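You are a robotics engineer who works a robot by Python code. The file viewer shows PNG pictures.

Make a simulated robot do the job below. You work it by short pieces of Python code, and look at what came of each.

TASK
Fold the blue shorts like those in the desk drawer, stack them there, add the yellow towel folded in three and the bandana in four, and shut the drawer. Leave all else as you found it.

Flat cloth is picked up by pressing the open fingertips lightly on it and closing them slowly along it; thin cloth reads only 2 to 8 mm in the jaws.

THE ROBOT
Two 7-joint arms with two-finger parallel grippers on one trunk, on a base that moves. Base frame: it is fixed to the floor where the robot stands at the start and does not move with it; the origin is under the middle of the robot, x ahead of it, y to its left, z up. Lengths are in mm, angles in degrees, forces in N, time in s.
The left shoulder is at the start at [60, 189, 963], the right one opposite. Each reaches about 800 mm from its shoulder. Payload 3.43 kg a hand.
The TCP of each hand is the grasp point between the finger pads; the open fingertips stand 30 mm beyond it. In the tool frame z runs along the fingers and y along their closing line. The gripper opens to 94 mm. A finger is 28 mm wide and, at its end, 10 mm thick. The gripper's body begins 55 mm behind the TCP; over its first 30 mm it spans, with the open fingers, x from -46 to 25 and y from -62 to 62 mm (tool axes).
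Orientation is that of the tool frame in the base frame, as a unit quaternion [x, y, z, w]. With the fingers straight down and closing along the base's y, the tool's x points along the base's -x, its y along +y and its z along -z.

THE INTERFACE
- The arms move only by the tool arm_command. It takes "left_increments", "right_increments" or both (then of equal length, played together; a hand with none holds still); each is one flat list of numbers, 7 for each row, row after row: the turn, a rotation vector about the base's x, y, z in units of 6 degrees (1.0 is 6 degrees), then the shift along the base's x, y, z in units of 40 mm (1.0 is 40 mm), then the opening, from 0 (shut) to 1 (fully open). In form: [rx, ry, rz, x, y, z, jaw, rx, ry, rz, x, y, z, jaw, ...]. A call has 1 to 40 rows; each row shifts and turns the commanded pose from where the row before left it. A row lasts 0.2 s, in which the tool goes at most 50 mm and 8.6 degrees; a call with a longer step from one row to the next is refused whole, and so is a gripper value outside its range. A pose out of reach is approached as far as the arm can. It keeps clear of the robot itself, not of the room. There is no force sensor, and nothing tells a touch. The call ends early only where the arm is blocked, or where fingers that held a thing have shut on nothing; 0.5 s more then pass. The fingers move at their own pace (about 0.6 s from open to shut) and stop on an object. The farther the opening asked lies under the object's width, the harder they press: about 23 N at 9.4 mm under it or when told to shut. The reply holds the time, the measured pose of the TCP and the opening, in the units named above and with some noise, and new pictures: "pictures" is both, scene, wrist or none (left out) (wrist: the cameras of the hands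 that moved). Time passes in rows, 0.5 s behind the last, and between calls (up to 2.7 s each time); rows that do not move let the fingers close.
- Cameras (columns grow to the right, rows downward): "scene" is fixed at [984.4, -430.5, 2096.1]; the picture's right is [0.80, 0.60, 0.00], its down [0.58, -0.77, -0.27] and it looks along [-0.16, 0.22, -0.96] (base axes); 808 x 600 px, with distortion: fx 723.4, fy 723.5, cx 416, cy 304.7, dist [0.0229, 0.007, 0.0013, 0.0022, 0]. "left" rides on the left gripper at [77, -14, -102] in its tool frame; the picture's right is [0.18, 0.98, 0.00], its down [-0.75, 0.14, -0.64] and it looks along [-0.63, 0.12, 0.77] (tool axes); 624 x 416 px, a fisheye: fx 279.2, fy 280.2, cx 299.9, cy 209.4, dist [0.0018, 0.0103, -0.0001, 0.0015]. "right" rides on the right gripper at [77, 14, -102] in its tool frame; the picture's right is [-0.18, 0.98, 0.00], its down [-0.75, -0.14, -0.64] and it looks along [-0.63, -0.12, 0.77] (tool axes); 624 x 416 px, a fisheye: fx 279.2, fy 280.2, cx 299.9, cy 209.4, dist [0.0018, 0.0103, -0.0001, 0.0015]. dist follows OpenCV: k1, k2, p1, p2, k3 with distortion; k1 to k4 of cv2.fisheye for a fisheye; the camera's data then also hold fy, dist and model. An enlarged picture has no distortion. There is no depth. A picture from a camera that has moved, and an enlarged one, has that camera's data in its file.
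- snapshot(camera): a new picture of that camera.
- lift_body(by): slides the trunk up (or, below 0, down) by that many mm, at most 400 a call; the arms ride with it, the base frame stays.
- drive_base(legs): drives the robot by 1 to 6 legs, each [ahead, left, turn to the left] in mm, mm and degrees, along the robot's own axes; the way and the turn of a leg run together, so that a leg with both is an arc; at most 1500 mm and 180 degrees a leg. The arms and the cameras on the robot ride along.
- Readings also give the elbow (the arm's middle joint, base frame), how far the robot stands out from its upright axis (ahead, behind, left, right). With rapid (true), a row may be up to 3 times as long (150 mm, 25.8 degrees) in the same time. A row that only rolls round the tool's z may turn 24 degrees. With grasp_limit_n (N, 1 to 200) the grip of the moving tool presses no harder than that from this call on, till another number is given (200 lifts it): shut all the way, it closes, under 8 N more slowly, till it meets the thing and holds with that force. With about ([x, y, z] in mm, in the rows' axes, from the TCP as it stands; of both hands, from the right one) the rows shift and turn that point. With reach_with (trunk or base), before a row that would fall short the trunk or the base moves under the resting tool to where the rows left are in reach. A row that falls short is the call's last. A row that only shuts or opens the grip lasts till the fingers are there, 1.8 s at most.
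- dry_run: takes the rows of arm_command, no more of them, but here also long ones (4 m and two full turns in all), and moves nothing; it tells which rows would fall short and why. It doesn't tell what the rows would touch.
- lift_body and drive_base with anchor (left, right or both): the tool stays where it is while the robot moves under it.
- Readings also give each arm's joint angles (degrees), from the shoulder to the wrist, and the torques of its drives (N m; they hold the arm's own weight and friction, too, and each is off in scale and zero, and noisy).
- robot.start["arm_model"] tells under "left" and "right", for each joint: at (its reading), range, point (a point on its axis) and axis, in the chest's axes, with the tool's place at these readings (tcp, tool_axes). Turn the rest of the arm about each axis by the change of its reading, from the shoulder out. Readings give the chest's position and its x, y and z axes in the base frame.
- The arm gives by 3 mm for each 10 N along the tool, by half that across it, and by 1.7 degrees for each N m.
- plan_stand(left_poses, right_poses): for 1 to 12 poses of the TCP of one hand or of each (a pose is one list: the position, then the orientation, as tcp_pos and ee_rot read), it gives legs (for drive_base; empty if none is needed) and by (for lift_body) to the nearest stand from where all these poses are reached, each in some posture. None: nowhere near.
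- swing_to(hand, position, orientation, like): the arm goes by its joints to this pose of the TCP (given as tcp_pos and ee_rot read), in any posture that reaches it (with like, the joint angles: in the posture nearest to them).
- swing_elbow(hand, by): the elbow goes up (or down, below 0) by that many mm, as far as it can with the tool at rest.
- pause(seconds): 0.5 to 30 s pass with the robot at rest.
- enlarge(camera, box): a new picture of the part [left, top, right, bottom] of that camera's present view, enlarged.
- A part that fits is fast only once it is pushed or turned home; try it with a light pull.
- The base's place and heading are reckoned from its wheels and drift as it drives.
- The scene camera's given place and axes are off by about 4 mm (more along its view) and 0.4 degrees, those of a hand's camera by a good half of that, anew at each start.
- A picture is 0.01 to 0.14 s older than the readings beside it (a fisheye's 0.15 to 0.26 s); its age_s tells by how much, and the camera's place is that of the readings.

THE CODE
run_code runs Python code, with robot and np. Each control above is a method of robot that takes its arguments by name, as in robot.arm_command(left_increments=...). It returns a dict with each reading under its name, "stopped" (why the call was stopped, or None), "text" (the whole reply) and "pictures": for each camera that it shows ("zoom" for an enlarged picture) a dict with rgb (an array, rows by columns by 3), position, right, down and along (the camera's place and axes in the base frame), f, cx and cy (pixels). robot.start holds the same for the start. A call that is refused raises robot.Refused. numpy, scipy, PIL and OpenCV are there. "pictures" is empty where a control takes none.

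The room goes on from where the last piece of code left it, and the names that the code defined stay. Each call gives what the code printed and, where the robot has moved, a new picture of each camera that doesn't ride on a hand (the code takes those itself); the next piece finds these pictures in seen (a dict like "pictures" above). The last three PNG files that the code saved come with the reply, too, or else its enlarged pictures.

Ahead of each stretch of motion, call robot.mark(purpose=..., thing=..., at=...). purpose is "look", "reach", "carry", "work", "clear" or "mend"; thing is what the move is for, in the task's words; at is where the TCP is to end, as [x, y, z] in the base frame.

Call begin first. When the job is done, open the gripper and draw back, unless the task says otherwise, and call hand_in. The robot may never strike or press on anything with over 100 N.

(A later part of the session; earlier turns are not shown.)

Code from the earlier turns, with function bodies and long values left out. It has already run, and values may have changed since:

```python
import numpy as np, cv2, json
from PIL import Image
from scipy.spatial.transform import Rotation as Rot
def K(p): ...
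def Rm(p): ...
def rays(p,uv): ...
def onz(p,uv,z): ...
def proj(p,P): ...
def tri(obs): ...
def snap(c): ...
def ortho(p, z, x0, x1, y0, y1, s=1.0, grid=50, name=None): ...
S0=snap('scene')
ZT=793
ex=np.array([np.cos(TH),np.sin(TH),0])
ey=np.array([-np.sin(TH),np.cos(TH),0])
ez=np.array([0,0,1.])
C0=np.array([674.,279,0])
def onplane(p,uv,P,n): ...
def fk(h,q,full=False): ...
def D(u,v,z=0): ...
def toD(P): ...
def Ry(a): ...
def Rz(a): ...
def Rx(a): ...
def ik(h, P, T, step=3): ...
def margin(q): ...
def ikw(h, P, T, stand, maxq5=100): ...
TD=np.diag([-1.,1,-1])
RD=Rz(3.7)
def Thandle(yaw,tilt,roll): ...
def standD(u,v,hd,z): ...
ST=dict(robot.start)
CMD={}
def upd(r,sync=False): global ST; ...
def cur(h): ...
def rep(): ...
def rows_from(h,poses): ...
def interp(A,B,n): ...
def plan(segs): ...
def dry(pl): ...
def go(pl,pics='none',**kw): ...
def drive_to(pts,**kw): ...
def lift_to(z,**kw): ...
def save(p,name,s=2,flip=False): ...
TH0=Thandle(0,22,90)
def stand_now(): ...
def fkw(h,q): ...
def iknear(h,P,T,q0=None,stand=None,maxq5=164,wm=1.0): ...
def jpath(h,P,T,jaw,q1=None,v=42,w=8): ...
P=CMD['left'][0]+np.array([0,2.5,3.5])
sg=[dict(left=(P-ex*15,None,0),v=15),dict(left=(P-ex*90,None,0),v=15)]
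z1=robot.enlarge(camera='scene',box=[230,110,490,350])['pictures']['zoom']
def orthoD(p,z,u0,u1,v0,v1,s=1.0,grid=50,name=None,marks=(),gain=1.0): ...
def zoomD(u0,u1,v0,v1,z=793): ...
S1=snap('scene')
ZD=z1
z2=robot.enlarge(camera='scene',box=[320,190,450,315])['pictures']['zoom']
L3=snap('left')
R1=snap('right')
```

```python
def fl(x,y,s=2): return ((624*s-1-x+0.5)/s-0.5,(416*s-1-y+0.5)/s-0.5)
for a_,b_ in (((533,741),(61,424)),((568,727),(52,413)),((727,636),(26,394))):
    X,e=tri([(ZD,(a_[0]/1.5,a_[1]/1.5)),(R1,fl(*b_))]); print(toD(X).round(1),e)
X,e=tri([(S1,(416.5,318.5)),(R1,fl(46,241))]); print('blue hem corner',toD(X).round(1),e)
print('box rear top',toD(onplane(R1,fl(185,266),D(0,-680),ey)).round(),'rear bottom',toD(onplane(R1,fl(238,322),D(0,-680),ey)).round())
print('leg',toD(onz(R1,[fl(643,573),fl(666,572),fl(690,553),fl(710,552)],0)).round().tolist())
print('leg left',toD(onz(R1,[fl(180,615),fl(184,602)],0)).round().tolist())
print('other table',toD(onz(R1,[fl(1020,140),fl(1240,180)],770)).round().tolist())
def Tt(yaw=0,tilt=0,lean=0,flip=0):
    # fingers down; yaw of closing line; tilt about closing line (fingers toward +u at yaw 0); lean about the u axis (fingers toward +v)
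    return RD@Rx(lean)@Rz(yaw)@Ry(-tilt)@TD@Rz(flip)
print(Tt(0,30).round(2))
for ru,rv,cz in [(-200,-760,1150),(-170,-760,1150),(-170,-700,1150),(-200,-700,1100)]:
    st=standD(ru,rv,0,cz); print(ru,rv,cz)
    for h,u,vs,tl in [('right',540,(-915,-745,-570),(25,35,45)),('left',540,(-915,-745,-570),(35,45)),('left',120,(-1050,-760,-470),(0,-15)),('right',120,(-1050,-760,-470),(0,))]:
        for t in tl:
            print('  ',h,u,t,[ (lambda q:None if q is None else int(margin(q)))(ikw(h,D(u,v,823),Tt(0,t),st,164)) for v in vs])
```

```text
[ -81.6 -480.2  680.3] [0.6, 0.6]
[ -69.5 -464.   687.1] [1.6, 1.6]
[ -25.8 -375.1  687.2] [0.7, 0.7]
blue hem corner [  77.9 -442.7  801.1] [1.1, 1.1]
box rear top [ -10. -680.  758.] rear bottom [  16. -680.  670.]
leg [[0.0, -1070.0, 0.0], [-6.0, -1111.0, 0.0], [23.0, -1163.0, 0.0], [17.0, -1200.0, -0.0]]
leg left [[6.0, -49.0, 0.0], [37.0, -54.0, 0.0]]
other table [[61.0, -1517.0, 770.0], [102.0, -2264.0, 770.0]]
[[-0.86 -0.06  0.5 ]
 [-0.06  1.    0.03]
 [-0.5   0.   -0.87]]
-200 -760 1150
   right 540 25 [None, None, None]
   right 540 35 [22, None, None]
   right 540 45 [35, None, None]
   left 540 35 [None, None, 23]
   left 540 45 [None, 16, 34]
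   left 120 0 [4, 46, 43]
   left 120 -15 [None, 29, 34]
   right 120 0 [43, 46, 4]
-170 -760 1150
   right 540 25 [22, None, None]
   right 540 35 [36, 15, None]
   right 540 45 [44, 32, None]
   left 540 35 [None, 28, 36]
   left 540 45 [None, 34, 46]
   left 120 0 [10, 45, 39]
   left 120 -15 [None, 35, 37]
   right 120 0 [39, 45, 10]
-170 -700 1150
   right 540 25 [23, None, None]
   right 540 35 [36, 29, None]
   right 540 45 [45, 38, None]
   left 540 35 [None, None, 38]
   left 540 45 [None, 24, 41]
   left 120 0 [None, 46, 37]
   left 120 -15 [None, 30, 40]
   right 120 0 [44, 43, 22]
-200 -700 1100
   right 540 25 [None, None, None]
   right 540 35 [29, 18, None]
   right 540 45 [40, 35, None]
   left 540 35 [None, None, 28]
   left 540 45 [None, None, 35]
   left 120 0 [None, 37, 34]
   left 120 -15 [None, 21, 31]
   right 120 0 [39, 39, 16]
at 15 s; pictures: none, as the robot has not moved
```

```python
def segd(a,b,c,d):
    t=np.linspace(0,1,9)[:,None]; A=a+(b-a)*t; v=d-c; s=np.clip(((A-c)@v)/(v@v+1e-9),0,1)
    return np.min(np.linalg.norm(A-(c+s[:,None]*v),axis=1))
def caps(h,q):
    P,T,p=fk(h,q,True); cam=P+T@np.array([77,0,-112])
    return [(p[1],p[2],60),(p[2],p[3],58),(p[3],p[4],52),(p[4],p[5],42),(p[5],P-T[:,2]*80,48),(P-T[:,2]*80,P+T[:,2]*20,22),(cam,cam+1e-3,22)]
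def armclear(ql,qr): return min(segd(a,b,c,d)-r-s for a,b,r in caps('left',ql) for c,d,s in caps('right',qr))
def chestclear(h,q):
    m=1e9
    for a,b,r in caps(h,q)[3:]:
        for t in np.linspace(0,1,5):
            p=a+(b-a)*t; fx=175-60*(p[1]/280)**2
            d=np.array([max(p[0]-fx,0),max(abs(p[1])-280,0),max(p[2]+100,-200-p[2],0)])
            m=min(m,np.linalg.norm(d)-r)
    return m
def evalpose(st,Lp,Rp):
    ql=ikw('left',Lp[0],Lp[1],st,100); qr=ikw('right',Rp[0],Rp[1],st,100)
    if ql is None or qr is None: return None
    return (min(margin(ql),margin(qr)),armclear(ql,qr),min(chestclear('left',ql),chestclear('right',qr)))
def legclear(ru,rv,hd):
    m=1e9
    for (u,v) in [(0,-1070),(40,-1070),(0,-1110),(20,-1165),(0,-50),(40,-50),(0,-10)]:
        p=Rz(-hd)@np.array([u-ru,v-rv,0]); m=min(m,np.hypot(max(abs(p[0])-232,0),max(abs(p[1])-215,0)))
    return m
import itertools,time
t0=time.time();res=[]
for ru,rv,hd,cz in itertools.product((-190,-150),(-780,-720,-660),(-10,-20,-30),(1100,1170)):
    a_=evalpose(standD(ru,rv,hd,cz),(D(548,-925,823),Tt(-10,30)),(D(125,-1065,823),Tt(0,0)))
    b_=evalpose(standD(ru,rv+300,hd,cz),(D(535,-550,840),Tt(-10,30,-20)),(D(105,-445,840),Tt(0,0,-20)))
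    if a_ and b_: print(ru,rv,hd,cz,np.round(a_).tolist(),np.round(b_).tolist(),round(legclear(ru,rv,hd)))
print(time.time()-t0)
```

```text
-190 -780 -30 1100 [28.0, 195.0, 162.0] [7.0, -46.0, -20.0] 78
-190 -780 -30 1170 [25.0, 193.0, 167.0] [12.0, -49.0, 4.0] 78
-150 -780 -20 1100 [28.0, 204.0, 117.0] [14.0, -37.0, -22.0] 10
-150 -780 -20 1170 [28.0, 203.0, 116.0] [22.0, -56.0, 4.0] 10
-150 -780 -30 1100 [36.0, 201.0, 134.0] [12.0, -48.0, -22.0] 43
-150 -780 -30 1170 [37.0, 194.0, 138.0] [17.0, -54.0, -21.0] 43
-150 -720 -30 1100 [26.0, 222.0, 177.0] [21.0, -24.0, -22.0] 74
-150 -720 -30 1170 [26.0, 222.0, 180.0] [26.0, -39.0, -6.0] 74
0.2132277488708496
at 15 s; pictures: none, as the robot has not moved
```

```python
res=[]
for ru,rv,hd,cz in itertools.product((-190,-160,-130,-100),(-780,-740,-700,-660,-620),(-25,-35,-45,-55),(1130,1200)):
    if ru-135*np.cos(np.radians(hd))+140*np.sin(np.radians(-hd))>-70: continue
    st=standD(ru,rv,hd,cz)
    a_=evalpose(st,(D(548,-925,823),Tt(-15,35)),(D(125,-1065,823),Tt(0,0)))
    if not a_: continue
    b_=evalpose(standD(ru,rv+320,hd,cz),(D(535,-550,840),Tt(-15,35,-15)),(D(105,-445,840),Tt(0,-10,-15)))
    if b_: res.append((min(a_[0]*2.5,b_[0]*2.5,a_[1],b_[1],a_[2],b_[2],legclear(ru,rv,hd)*1.5),ru,rv,hd,cz,np.round(a_).tolist(),np.round(b_).tolist(),round(legclear(ru,rv,hd))))
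for r in sorted(res,reverse=True)[:12]: print(r)
```

```text
(np.float64(19.9675832564933), -160, -620, -45, 1130, [25.0, 242.0, 266.0], [19.0, 20.0, 33.0], 199)
(np.float64(13.260156057163286), -100, -620, -45, 1200, [35.0, 236.0, 236.0], [35.0, 13.0, 21.0], 160)
(np.float64(11.628261727422938), -130, -620, -35, 1130, [23.0, 246.0, 255.0], [29.0, 16.0, 12.0], 154)
(np.float64(11.484215981303763), -130, -620, -45, 1200, [31.0, 243.0, 248.0], [30.0, 11.0, 32.0], 178)
(np.float64(9.657025944343644), -130, -620, -55, 1200, [25.0, 225.0, 226.0], [25.0, 10.0, 28.0], 211)
(np.float64(9.35806086725357), -160, -620, -55, 1130, [16.0, 222.0, 241.0], [17.0, 9.0, 20.0], 228)
(np.float64(9.353675319455633), -190, -620, -55, 1130, [10.0, 218.0, 240.0], [11.0, 9.0, 43.0], 246)
(np.float64(8.12986918251697), -160, -660, -35, 1130, [27.0, 233.0, 245.0], [21.0, 8.0, 17.0], 137)
(np.float64(6.993709330448013), -130, -620, -45, 1130, [28.0, 241.0, 257.0], [24.0, 20.0, 7.0], 178)
(np.float64(4.50413636426191), -190, -620, -55, 1200, [13.0, 218.0, 222.0], [15.0, 5.0, 57.0], 246)
(np.float64(4.350030962469631), -100, -620, -35, 1200, [23.0, 250.0, 244.0], [37.0, 4.0, 19.0], 145)
(np.float64(4.328894064437449), -160, -660, -45, 1130, [28.0, 225.0, 243.0], [18.0, 4.0, 11.0], 171)
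at 15 s; pictures: none, as the robot has not moved
```

```python
res=[]
for ru,rv,hd,cz in itertools.product((-160,-130,-100,-80),(-620,-590,-560,-530,-500),(-25,-35,-45,-55),(1130,1190)):
    if ru-135*np.cos(np.radians(hd))+140*np.sin(np.radians(-hd))>-70: continue
    st=standD(ru,rv,hd,cz)
    a_=evalpose(st,(D(548,-925,823),Tt(-20,35)),(D(125,-1065,823),Tt(0,0)))
    if not a_: continue
    b_=evalpose(standD(ru,rv+320,hd,cz),(D(535,-550,840),Tt(-15,35,-15)),(D(105,-445,840),Tt(0,-10,-15)))
    if b_: res.append((round(min(a_[0]*2.5,b_[0]*2.5,a_[1],b_[1],a_[2],b_[2],legclear(ru,rv,hd)*1.5,legclear(ru,rv+320,hd)*1.5)),ru,rv,hd,cz,np.round(a_).tolist(),np.round(b_).tolist(),round(legclear(ru,rv,hd)),round(legclear(ru,rv+320,hd))))
for r in sorted(res,reverse=True)[:12]: print(r)
```

```text
(32, -130, -590, -45, 1130, [25.0, 251.0, 268.0], [25.0, 36.0, 32.0], 202, 32)
(28, -160, -590, -45, 1130, [19.0, 250.0, 266.0], [22.0, 28.0, 49.0], 221, 54)
(25, -130, -590, -55, 1130, [19.0, 240.0, 258.0], [23.0, 26.0, 25.0], 236, 18)
(23, -130, -590, -45, 1190, [27.0, 253.0, 254.0], [30.0, 23.0, 42.0], 202, 32)
(23, -160, -590, -55, 1130, [13.0, 236.0, 254.0], [17.0, 23.0, 45.0], 253, 42)
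(21, -130, -590, -55, 1190, [22.0, 239.0, 242.0], [27.0, 21.0, 37.0], 236, 18)
(20, -160, -620, -45, 1130, [25.0, 248.0, 266.0], [19.0, 20.0, 33.0], 199, 75)
(18, -160, -560, -55, 1130, [7.0, 245.0, 258.0], [18.0, 35.0, 68.0], 229, 25)
(18, -160, -590, -55, 1190, [16.0, 236.0, 240.0], [23.0, 18.0, 51.0], 253, 42)
(17, -100, -590, -45, 1190, [34.0, 251.0, 258.0], [35.0, 20.0, 21.0], 186, 11)
(17, -130, -560, -45, 1130, [21.0, 256.0, 277.0], [28.0, 39.0, 49.0], 227, 11)
(12, -80, -590, -35, 1190, [27.0, 247.0, 239.0], [39.0, 13.0, 12.0], 171, 11)
at 15 s; pictures: none, as the robot has not moved
```

```python
Gc=D(-32.5,-380.5,714)
sg=[dict(left=(CMD['left'][0]+ex*15,None,0),v=15),dict(left=(Gc-ex*30+ez*0.5,None,0),v=33),dict(left=(Gc-ex*8,None,0),v=11),dict(left=(Gc,None,0),v=4)]
dry(sg)
robot.mark(purpose='work',thing='desk drawer',at=Gc.tolist())
go(sg);rep()
```

```text
DRY 17 rows: every row is in reach
left uvz [-37.5, -382.4, 713.5] err [-4.8, -2.2, -0.5] 0.7 w 11.7 q [31, 46, 56, 47, -45, -42, -67] tq [-0.54, -17.32, -12.06, -6.41, 0.71, -1.62, -0.28]
right uvz [-316.8, -1014.4, 848.5] err [-0.8, -0.3, 0.2] 0.1 w 94.1 q [6, 4, 18, 122, 0, 36, -6] tq [-0.88, -11.63, -9.4, -2.83, -0.15, -0.07, -0.01]
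t 18.5 base uv [-659.0, -795.0] hd -0.5 chest z 964.3 stopped None
at 19 s; pictures: scene
```

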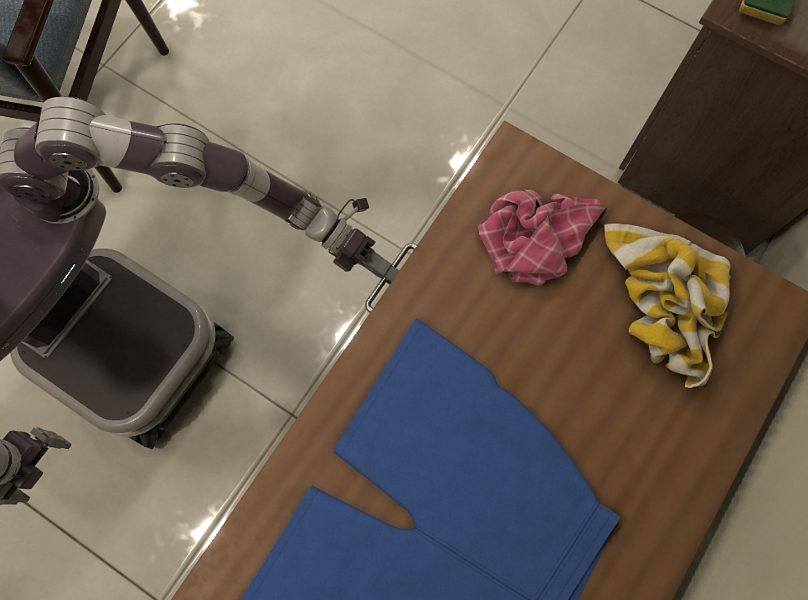

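```python
def robotpose(P,T,st_from,st_to):
    # pose wanted at st_from, expressed for the robot standing at st_to
    Ra=Rz(st_from[2]);Rb=Rz(st_to[2]); oa=np.array([st_from[0],st_from[1],st_from[3]]);ob=np.array([st_to[0],st_to[1],st_to[3]])
    return Rb@Ra.T@(np.array(P)-oa)+ob,Rb@Ra.T@T
def pad(pl):
    n=max(len(v) for v in pl.values())
    return {h:v+[v[-1]]*(n-len(v)) for h,v in pl.items()}
SA=standD(-160,-600,-45,1135)
TF=Tt(-20,35); TN=Tt(0,0)
print(evalpose(SA,(D(540,-915,823),TF),(D(140,-1050,823),TN)))
robot.mark(purpose='clear',thing='desk drawer handle',at=(Gc-TH0[:,2]*70).tolist())
Pn=cur('left')[0]
go([dict(left=(Pn,None,0.45)),dict(left=(Pn-ex*75+ez*25,None,0.55),v=38)]);rep()
Lp=robotpose(D(380,-790,1020),TF,SA,stand_now()); Rp=robotpose(D(100,-990,1010),TN,SA,stand_now())
print(toD(Lp[0]).round(),toD(Rp[0]).round())
q1=iknear('left',*Lp,maxq5=100);print(q1.round())
pl=pad({'left':jpath('left',Lp[0],Lp[1],0.55,q1),'right':plan([dict(right=(Rp[0],Rp[1],0.55),n=12)])['right']})
print(np.array([toD(p[0]) for p in pl['left']]).round()[::2])
dry(pl)
```

```text
(np.float64(22.0), np.float64(228.21266799001756), np.float64(261.70852010613794))
left uvz [-114.0, -384.0, 739.9] err [-1.5, -1.8, 1.4] 0.3 w 51.7 q [37, 28, 68, 61, -46, -50, -72] tq [0.14, -12.79, -8.69, -3.49, 0.27, -1.16, -0.11]
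right uvz [-316.0, -1014.3, 848.3] err [0.0, -0.2, 0.0] 0.0 w 94.1 q [6, 4, 18, 122, 0, 36, -6] tq [-0.67, -11.51, -9.19, -2.82, -0.14, -0.09, -0.04]
t 20.4 base uv [-659.0, -795.0] hd -0.5 chest z 964.3 stopped None
[-140. -547.  849.] [-199. -886.  839.]
[  1.  17.  20. 109.  96. -13. -76.]
[[-101. -373.  752.]
 [ -88. -362.  776.]
 [ -84. -361.  795.]
 [ -88. -371.  808.]
 [ -97. -394.  818.]
 [-108. -427.  826.]
 [-121. -470.  833.]
 [-134. -520.  843.]]
DRY 16 rows: every row is in reach
at 20 s; pictures: scene
```

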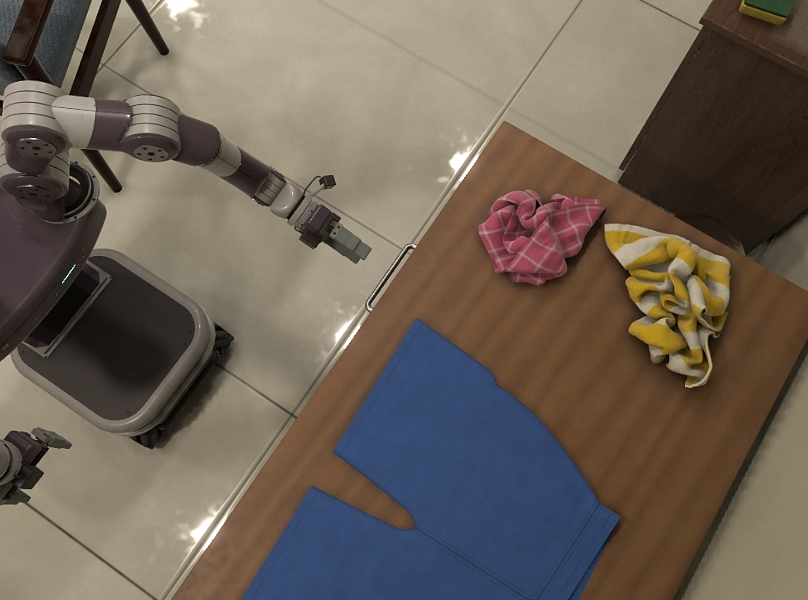

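```python
print('far grasp q',ikw('left',D(540,-915,823),TF,SA,100),'near q',ikw('right',D(140,-1050,823),TN,SA,100))
Lp=robotpose(D(330,-770,1010),Tt(-25,8),SA,stand_now())
q1=ikw('left',*Lp,stand_now(),60);print(toD(Lp[0]).round(),q1)
lp=jpath('left',Lp[0],Lp[1],0.55,q1); n=len(lp)
lp=[(p-ex*25*np.sin(np.pi*(k+1)/n),t,j) for k,(p,t,j) in enumerate(lp)]
pl=pad({'left':lp,'right':plan([dict(right=(Rp[0],Rp[1],0.55),n=n)])['right']})
print(np.array([toD(p[0]) for p in pl['left']]).round()[::2].tolist())
dry(pl)
```

```text
far grasp q [  3.  80.  12.  34. -31.  24.  47.] near q [-10.  64.   4.  80.   0.  33. -35.]
[-190. -568.  839.] [  4.  19.  19. 100.  -4.  34.  19.]
[[-110.0, -383.0, 741.0], [-108.0, -389.0, 748.0], [-111.0, -401.0, 756.0], [-118.0, -419.0, 767.0], [-128.0, -444.0, 780.0], [-141.0, -474.0, 794.0], [-157.0, -509.0, 810.0], [-177.0, -548.0, 829.0]]
DRY 16 rows: every row is in reach
at 20 s; pictures: scene
```

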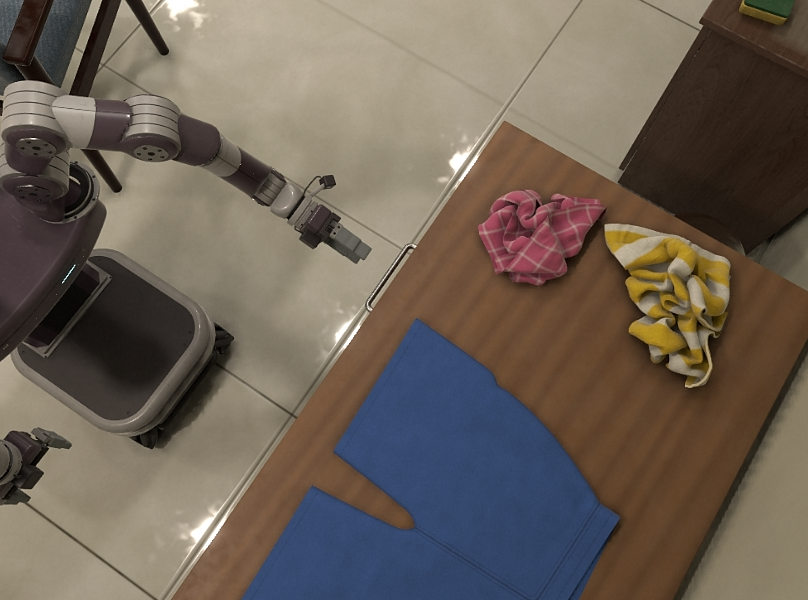

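```python
robot.mark(purpose='reach',thing='blue shorts',at=D(540,-915,823).tolist())
go(pl);rep()
lift_to(1135)
drive_to([(-160,-600,-45)]);rep()
L4=snap('left');R4=snap('right');save(L4,'left.png',2,True);save(R4,'right.png',2,True)
```

```text
left uvz [-190.3, -568.9, 840.2] err [-0.6, -1.4, 0.9] 0.3 w 51.7 q [4, 10, 34, 91, -4, 37, 19] tq [0.7, -10.58, -8.34, -3.67, 0.01, -0.23, -0.13]
right uvz [-199.4, -886.4, 839.3] err [0.1, -0.7, 0.0] 0.2 w 51.2 q [-14, 25, 14, 96, 0, 45, -32] tq [-0.82, -17.99, -12.08, -3.39, -0.12, -0.05, -0.05]
t 25.0 base uv [-659.0, -795.0] hd -0.5 chest z 966.5 stopped None
left uvz [322.5, -791.7, 1007.6] err [0.0, 0.0, 0.0] 0.0 w 51.7 q [4, 12, 31, 92, -4, 37, 19] tq [-0.14, -10.86, -8.47, -4.12, 0.09, -0.28, -0.08]
right uvz [85.4, -1003.7, 1007.5] err [0.0, 0.0, 0.0] 0.0 w 51.2 q [-14, 26, 11, 98, 0, 45, -31] tq [-1.04, -19.5, -11.57, -3.0, -0.16, -0.16, -0.02]
t 31.0 base uv [-163.0, -604.0] hd -47.2 chest z 1131.3 stopped None
at 31 s; pictures: scene, left.png, right.png
```

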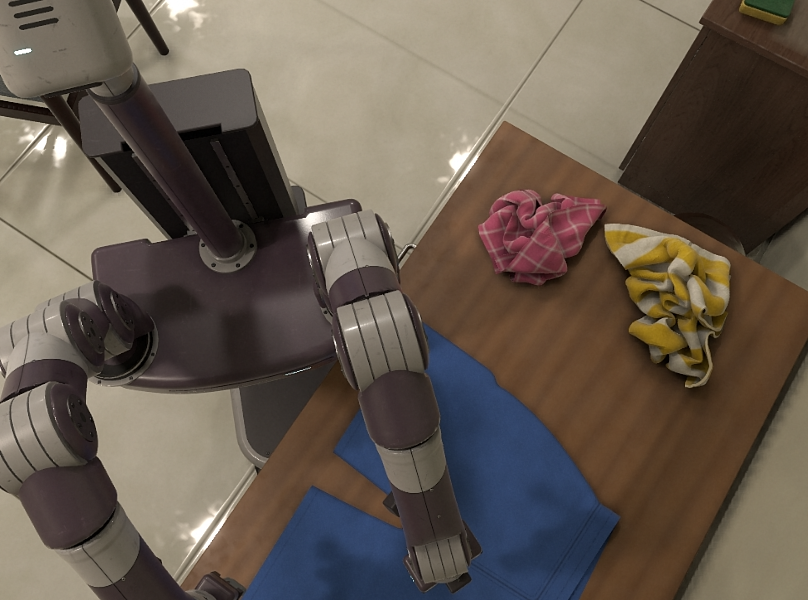

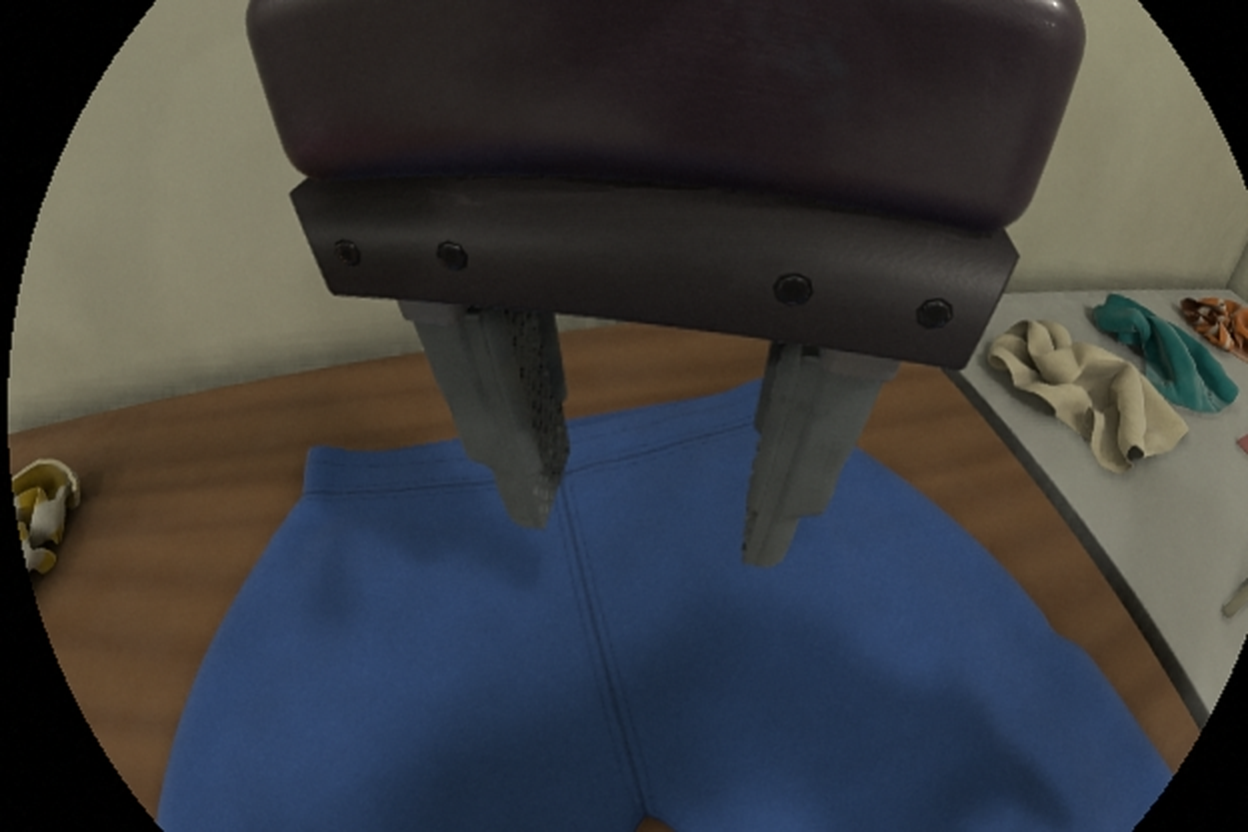

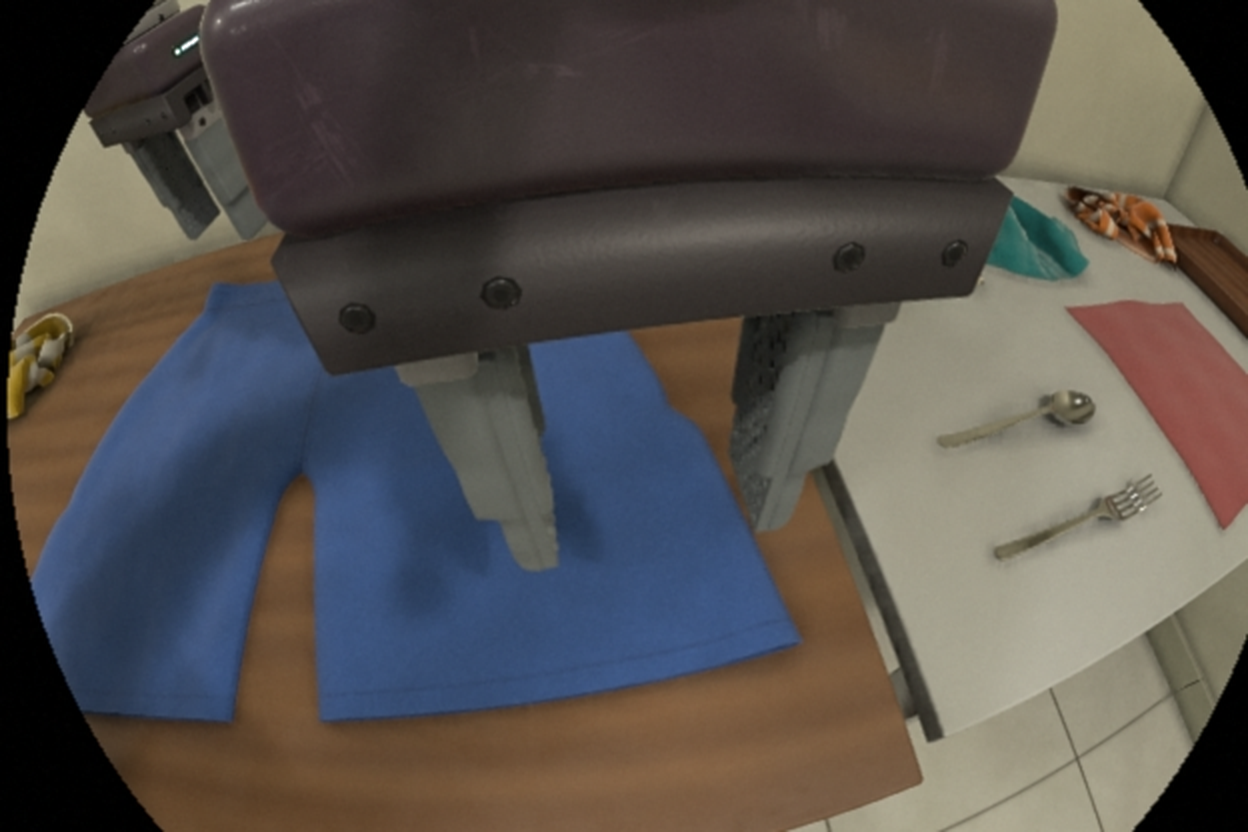

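```python
print('S',toD(onz(S1,[(416.5,318.5),(333,451.5),(312.5,485.5),(414.5,526.5),(620,517),(599,502)],799)).round().tolist())
for nm,a_,b_ in [('crotch',(646,814),(304,472)),('waistL',(309,449),(215,283)),('notch',(1057,633),(671,409))]:
    X,e=tri([(L4,fl(*a_)),(R4,fl(*b_))]);print(nm,toD(X).round(1),e)
for z in (795,800,805):
    print(z,'R',toD(onz(R4,[fl(*p) for p in [(232,721),(323,719),(304,472),(215,283),(801,642),(922,781)]],z)).round()[:,:2].tolist())
    print(z,'L',toD(onz(L4,[fl(*p) for p in [(646,814),(309,449),(304,494),(562,476)]],z)).round()[:,:2].tolist())
orthoD(L4,799,200,720,-1160,-400,s=1.5,name='a.png');orthoD(R4,799,-30,600,-1200,-400,s=1.5,name='b.png');
```

```text
S [[78.0, -443.0, 799.0], [88.0, -726.0, 799.0], [91.0, -793.0, 799.0], [277.0, -752.0, 799.0], [561.0, -546.0, 799.0], [520.0, -544.0, 799.0]]
crotch [ 264.2 -778.7  799.1] [2.9, 2.9]
waistL [ 549.2 -594.5  819.3] [3.0, 3.0]
notch [  260.3 -1061.6   804.5] [2.8, 2.8]
795 R [[77.0, -735.0], [78.0, -805.0], [265.0, -774.0], [590.0, -561.0], [76.0, -1093.0], [-28.0, -1135.0]]
795 L [[267.0, -781.0], [580.0, -581.0], [530.0, -584.0], [502.0, -787.0]]
800 R [[76.0, -739.0], [77.0, -808.0], [261.0, -778.0], [581.0, -568.0], [75.0, -1092.0], [-27.0, -1132.0]]
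800 L [[266.0, -781.0], [574.0, -584.0], [525.0, -587.0], [497.0, -787.0]]
805 R [[75.0, -743.0], [75.0, -811.0], [257.0, -781.0], [571.0, -575.0], [74.0, -1090.0], [-26.0, -1130.0]]
805 L [[266.0, -780.0], [569.0, -587.0], [520.0, -590.0], [493.0, -786.0]]
at 31 s; pictures: a.png, b.png
```

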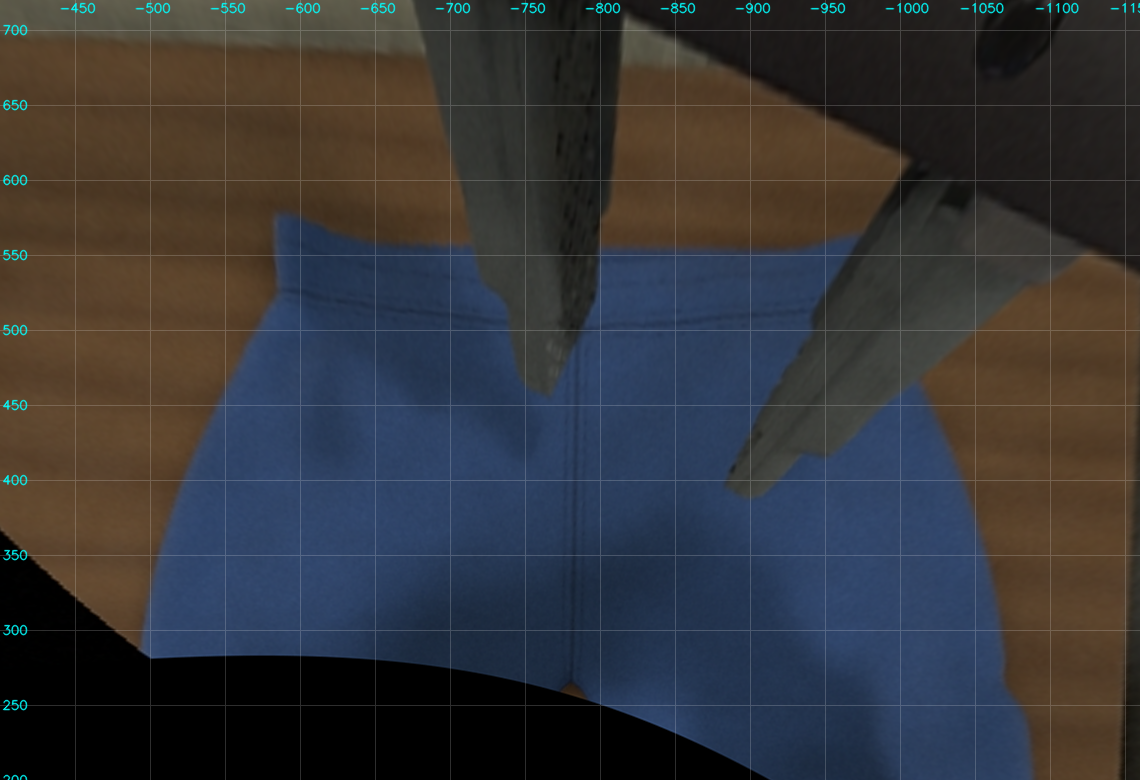

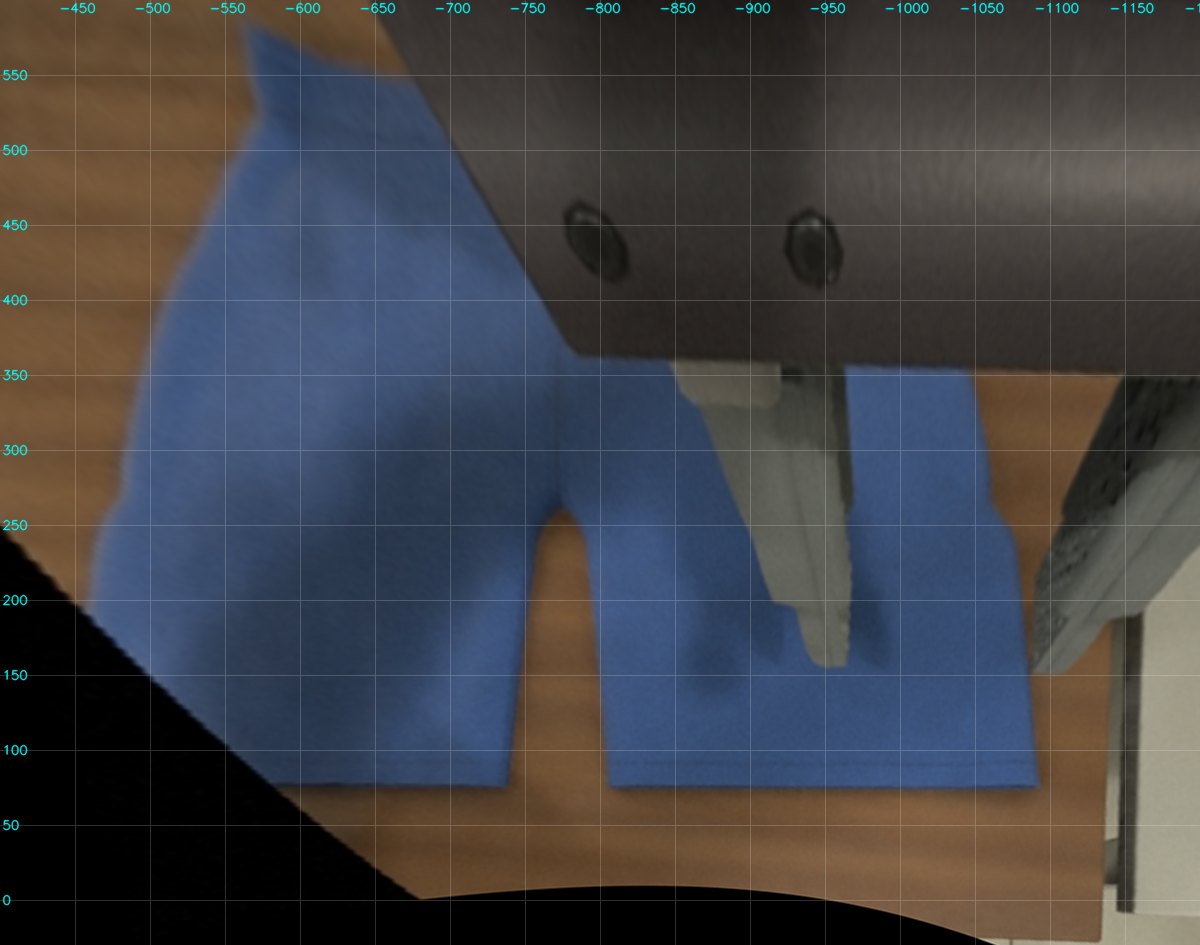

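```python
XF=[np.eye(3),np.zeros(3)]; HD0=3.7
C00=np.array([674.,279,0]); SPOS=np.array([984.4,-430.5,2096.1])
def is_scene(p): return np.linalg.norm(np.array(p['position'])-SPOS)<1
def Rm(p):
    M=np.array([p['right'],p['down'],p['along']],float)
    return M@XF[0].T if is_scene(p) else M
def cpos(p):
    o=np.array(p['position'],float); return XF[0]@o+XF[1] if is_scene(p) else o
def onz(p,uv,z):
    d=rays(p,uv); o=cpos(p); t=(z-o[2])/d[:,2]; return (o+d*t[:,None]).squeeze()
def onplane(p,uv,P,n):
    d=rays(p,uv);o=cpos(p);t=((np.array(P)-o)@n)/(d@n);return (o+d*t[:,None]).squeeze()
def proj(p,P):
    P=np.array(P,float).reshape(-1,3); c=(P-cpos(p))@Rm(p).T
    if p.get('model')=='fisheye':
        r=np.hypot(c[:,0],c[:,1]); th=np.arctan2(r,c[:,2]); k=p['dist']
        td=th*(1+k[0]*th**2+k[1]*th**4+k[2]*th**6+k[3]*th**8); s=td/np.maximum(r,1e-9)
        return np.stack([p['cx']+p['f']*c[:,0]*s,p['cy']+p['fy']*c[:,1]*s],1).squeeze()
    x=c[:,0]/c[:,2]; y=c[:,1]/c[:,2]
    k=np.array(p['dist'],float) if p.get('dist') is not None else np.zeros(5)
    r2=x*x+y*y; q=1+k[0]*r2+k[1]*r2**2+k[4]*r2**3
    xd=x*q+2*k[2]*x*y+k[3]*(r2+2*x*x); yd=y*q+k[2]*(r2+2*y*y)+2*k[3]*x*y
    return np.stack([p['cx']+p['f']*xd,p['cy']+p.get('fy',p['f'])*yd],1).squeeze()
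def tri(obs):
    A=np.zeros((3,3));b=np.zeros(3);L=[]
    for p,uv in obs:
        d=rays(p,uv)[0];o=cpos(p);M=np.eye(3)-np.outer(d,d);A+=M;b+=M@o;L.append((M,o))
    X=np.linalg.solve(A,b); return X.round(1),[round(float(np.linalg.norm(M@(X-o))),1) for M,o in L]
def setXF(Rc,tc):
    global C0,ex,ey,RD,HD0
    XF[0],XF[1]=Rc,tc; C0=Rc@C00+tc; RD=Rc@Rz(3.7); ex=RD[:,0].copy(); ey=RD[:,1].copy(); HD0=np.degrees(np.arctan2(ex[1],ex[0]))
def calib(want,seen_,rot=True):
    # want: uv by the scene camera; seen_: uv of the same points by the arm's reckoning
    A=np.array([D(*w[:2]) for w in want]);B=np.array([D(*s[:2]) for s in seen_]); a=A-A.mean(0);b=B-B.mean(0)
    th=np.degrees(np.arctan2(np.sum(a[:,0]*b[:,1]-a[:,1]*b[:,0]),np.sum(a[:,:2]*b[:,:2]))) if rot and len(A)>1 else 0
    Rc=Rz(th); tc=B.mean(0)-Rc@A.mean(0)
    print('calib turn',round(th,2),'res',np.linalg.norm(A@Rc.T+tc-B,axis=1).round(1))
    setXF(Rc@XF[0],Rc@XF[1]+tc)
def standD(u,v,hd,z): P=D(u,v); return [P[0],P[1],HD0+hd,z]
def rep(tq=False):
    for h in ('left','right'):
        P,T=cur(h); e=RD.T@(P-CMD[h][0]); a=np.degrees(Rot.from_matrix(T@CMD[h][1].T).magnitude())
        print(h,'uvz',toD(P).round(1).tolist(),'err',e.round(1).tolist(),round(a,1),'w',ST[h+'_grip_width'],'q',np.round(ST[h+'_joint angles']).astype(int).tolist(),('tq',ST[h+'_joint torques']) if tq else '')
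    b=ST['robot x, y, heading']
    print('t',ST['time'],'base uv',toD([b[0],b[1],0])[:2].round().tolist(),'hd',round(b[2]-HD0,1),'chest z',ST['chest position'][2],'stopped',ST['stopped'])
def drive_to(pts,**kw):
    b=list(ST['robot x, y, heading']); legs=[]
    for (u,v,hd) in pts:
        P=D(u,v); d=Rz(b[2]).T@np.array([P[0]-b[0],P[1]-b[1],0]); dt=0 if hd is None else HD0+hd-b[2]
        if abs(dt)>1e-3:
            a=np.radians(dt); A=np.array([[np.sin(a),-(1-np.cos(a))],[1-np.cos(a),np.sin(a)]])/a; d=np.linalg.solve(A,d[:2])
        legs.append([float(d[0]),float(d[1]),float(dt)]); b=[P[0],P[1],b[2]+dt]
    r=robot.drive_base(legs=legs,**kw); upd(r,True)
    if r['stopped']: print('STOPPED',r['text'][:600])
    return r
calib([(88,-726),(91,-793),(277,-752),(277,-752),(520,-544)],[(76,-739),(77,-808),(261,-778),(266,-781),(523,-586)])
rep()
print('R',toD(onz(R4,[fl(*p) for p in [(232,721),(323,719),(304,472),(801,642),(671,409),(922,781)]],799)).round()[:,:2].tolist())
print('L',toD(onz(L4,[fl(*p) for p in [(646,814),(309,449),(304,494),(562,476),(757,381),(860,448)]],799)).round()[:,:2].tolist())
S2=snap('scene'); ST2=dict(ST)
def chestview(p,name,s=2,z=-100):
    st=stand_now(); xs=np.arange(220,-260,-1/s); ys=np.arange(330,-330,-1/s); X,Y=np.meshgrid(xs,ys,indexing='ij')
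    P=np.stack([X.ravel(),Y.ravel(),np.full(X.size,z)],1)@Rz(st[2]).T+np.array([st[0],st[1],st[3]])
    uv=proj(p,P).reshape(X.shape+(2,)).astype(np.float32); im=np.ascontiguousarray(cv2.remap(p['rgb'],uv[...,0],uv[...,1],cv2.INTER_CUBIC))
    im=np.clip(im*1.5,0,255).astype(np.uint8); raw=im.copy()
    for x in range(-250,221,50): cv2.line(im,(0,int((220-x)*s)),(12,int((220-x)*s)),(0,255,255),1); cv2.putText(im,str(x),(14,int((220-x)*s)+4),0,0.4,(0,255,255),1)
    for y in range(-300,301,50): cv2.putText(im,str(y),(int((330-y)*s)-10,12),0,0.4,(0,255,255),1)
    cv2.line(im,(int(330*s),0),(int(330*s),im.shape[0]),(0,255,0),1)
    if name: Image.fromarray(im).save(name)
    return raw
zc=robot.enlarge(camera='scene',box=[70,160,400,420])['pictures']['zoom']
REF=chestview(zc,'a.png')
```

```text
calib turn -3.85 res [1.9 1.3 3.4 2.8 2.7]
left uvz [335.9, -761.0, 1007.6] err [0.0, 0.0, 0.0] 0.0 w 51.7 q [4, 12, 31, 92, -4, 37, 19] 
right uvz [113.6, -988.5, 1007.5] err [0.0, 0.0, 0.0] 0.0 w 51.2 q [-14, 26, 11, 98, 0, 45, -31] 
t 31.0 base uv [-161.0, -606.0] hd -43.4 chest z 1131.3 stopped None
R [[86.0, -724.0], [92.0, -794.0], [275.0, -750.0], [110.0, -1077.0], [293.0, -1034.0], [10.0, -1125.0]]
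L [[279.0, -754.0], [574.0, -536.0], [525.0, -543.0], [511.0, -744.0], [585.0, -920.0], [491.0, -974.0]]
at 31 s; pictures: a.png
```

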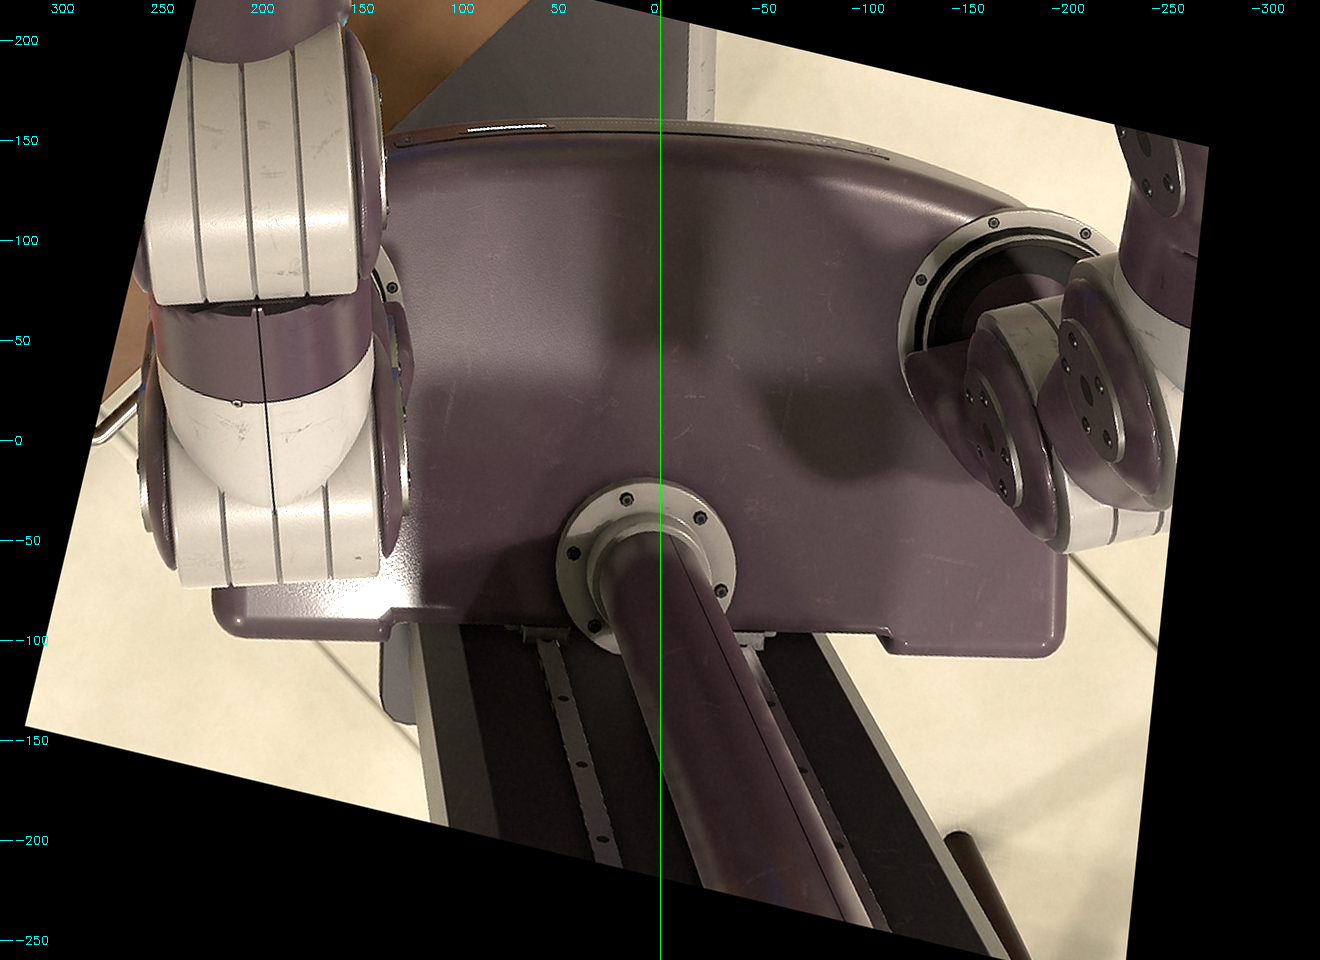

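```python
def turnXF(deg,u,v):
    c=D(u,v); Rc=Rz(deg); setXF(Rc@XF[0],Rc@(XF[1]-c)+c)
turnXF(1.2,200,-760)
print('R',toD(onz(R4,[fl(*p) for p in [(232,721),(323,719),(304,472),(801,642),(671,409),(922,781)]],799)).round()[:,:2].tolist())
print('L',toD(onz(L4,[fl(*p) for p in [(646,814),(309,449),(304,494),(562,476),(757,381),(860,448)]],799)).round()[:,:2].tolist())
REF=chestview(zc,None); rep()
for tl in (20,25,30,35):
    print(tl,[ikw('left',D(540,-922,830),Tt(yw,tl),stand_now(),100) for yw in (-10,-20,-30)])
```

```text
R [[87.0, -721.0], [91.0, -791.0], [275.0, -752.0], [103.0, -1075.0], [288.0, -1036.0], [2.0, -1121.0]]
L [[279.0, -756.0], [579.0, -544.0], [530.0, -550.0], [511.0, -751.0], [582.0, -928.0], [487.0, -980.0]]
left uvz [335.8, -763.9, 1007.6] err [0.0, 0.0, 0.0] 0.0 w 51.7 q [4, 12, 31, 92, -4, 37, 19] 
right uvz [108.8, -986.7, 1007.5] err [0.0, 0.0, 0.0] 0.0 w 51.2 q [-14, 26, 11, 98, 0, 45, -31] 
t 31.0 base uv [-158.0, -598.0] hd -44.6 chest z 1131.3 stopped None
20 [None, None, None]
25 [None, None, array([  5.,  96., -10.,  28.,  -6.,  42.,  14.])]
30 [array([  1.,  93.,  -2.,  23., -24.,  43.,  48.]), array([  3.,  86.,   3.,  31., -20.,  33.,  36.]), array([  4.,  84.,   2.,  37., -11.,  28.,  19.])]
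35 [array([  0.,  87.,  -2.,  37., -37.,  33.,  62.]), array([  2.,  80.,   8.,  38., -32.,  24.,  48.]), array([  4.,  75.,  18.,  33., -17.,  20.,  25.])]
at 31 s; pictures: none, as the robot has not moved
```

```python
r=robot.snapshot(camera='scene'); print(r.get('time'), r.get('left_tcp_pos'), ST['left_tcp_pos'])
TF=Tt(-22,33); TN=Tt(4,0)
sg=[dict(left=(D(510,-905,900),TF,0.5),right=(D(143,-1035,900),TN,0.5),v=38),dict(left=(D(530,-920,862),TF,0.5),right=(D(147,-1042,860),TN,0.5),v=22)]
dry(sg)
robot.mark(purpose='reach',thing='blue shorts',at=D(535,-922,831).tolist())
go(sg);rep(True)
L5=snap('left');R5=snap('right');save(L5,'left.png',2,True);save(R5,'right.png',2,True)
```

```text
None None [1046.9, -490.2, 1007.6]
DRY 10 rows: every row is in reach
left uvz [529.1, -919.8, 861.6] err [-0.9, 0.2, -0.4] 0.3 w 45.8 q [2, 68, 19, 38, -27, 26, 42] ('tq', [0.12, -18.26, -10.24, -5.08, -0.18, -0.6, -0.08])
right uvz [146.4, -1042.2, 860.2] err [-0.6, -0.2, 0.2] 0.3 w 48.1 q [-10, 52, 13, 78, 0, 36, -38] ('tq', [-0.28, -24.04, -12.47, -2.69, -0.17, -0.16, -0.11])
t 34.1 base uv [-158.0, -598.0] hd -44.6 chest z 1131.1 stopped None
at 34 s; pictures: scene, left.png, right.png
```

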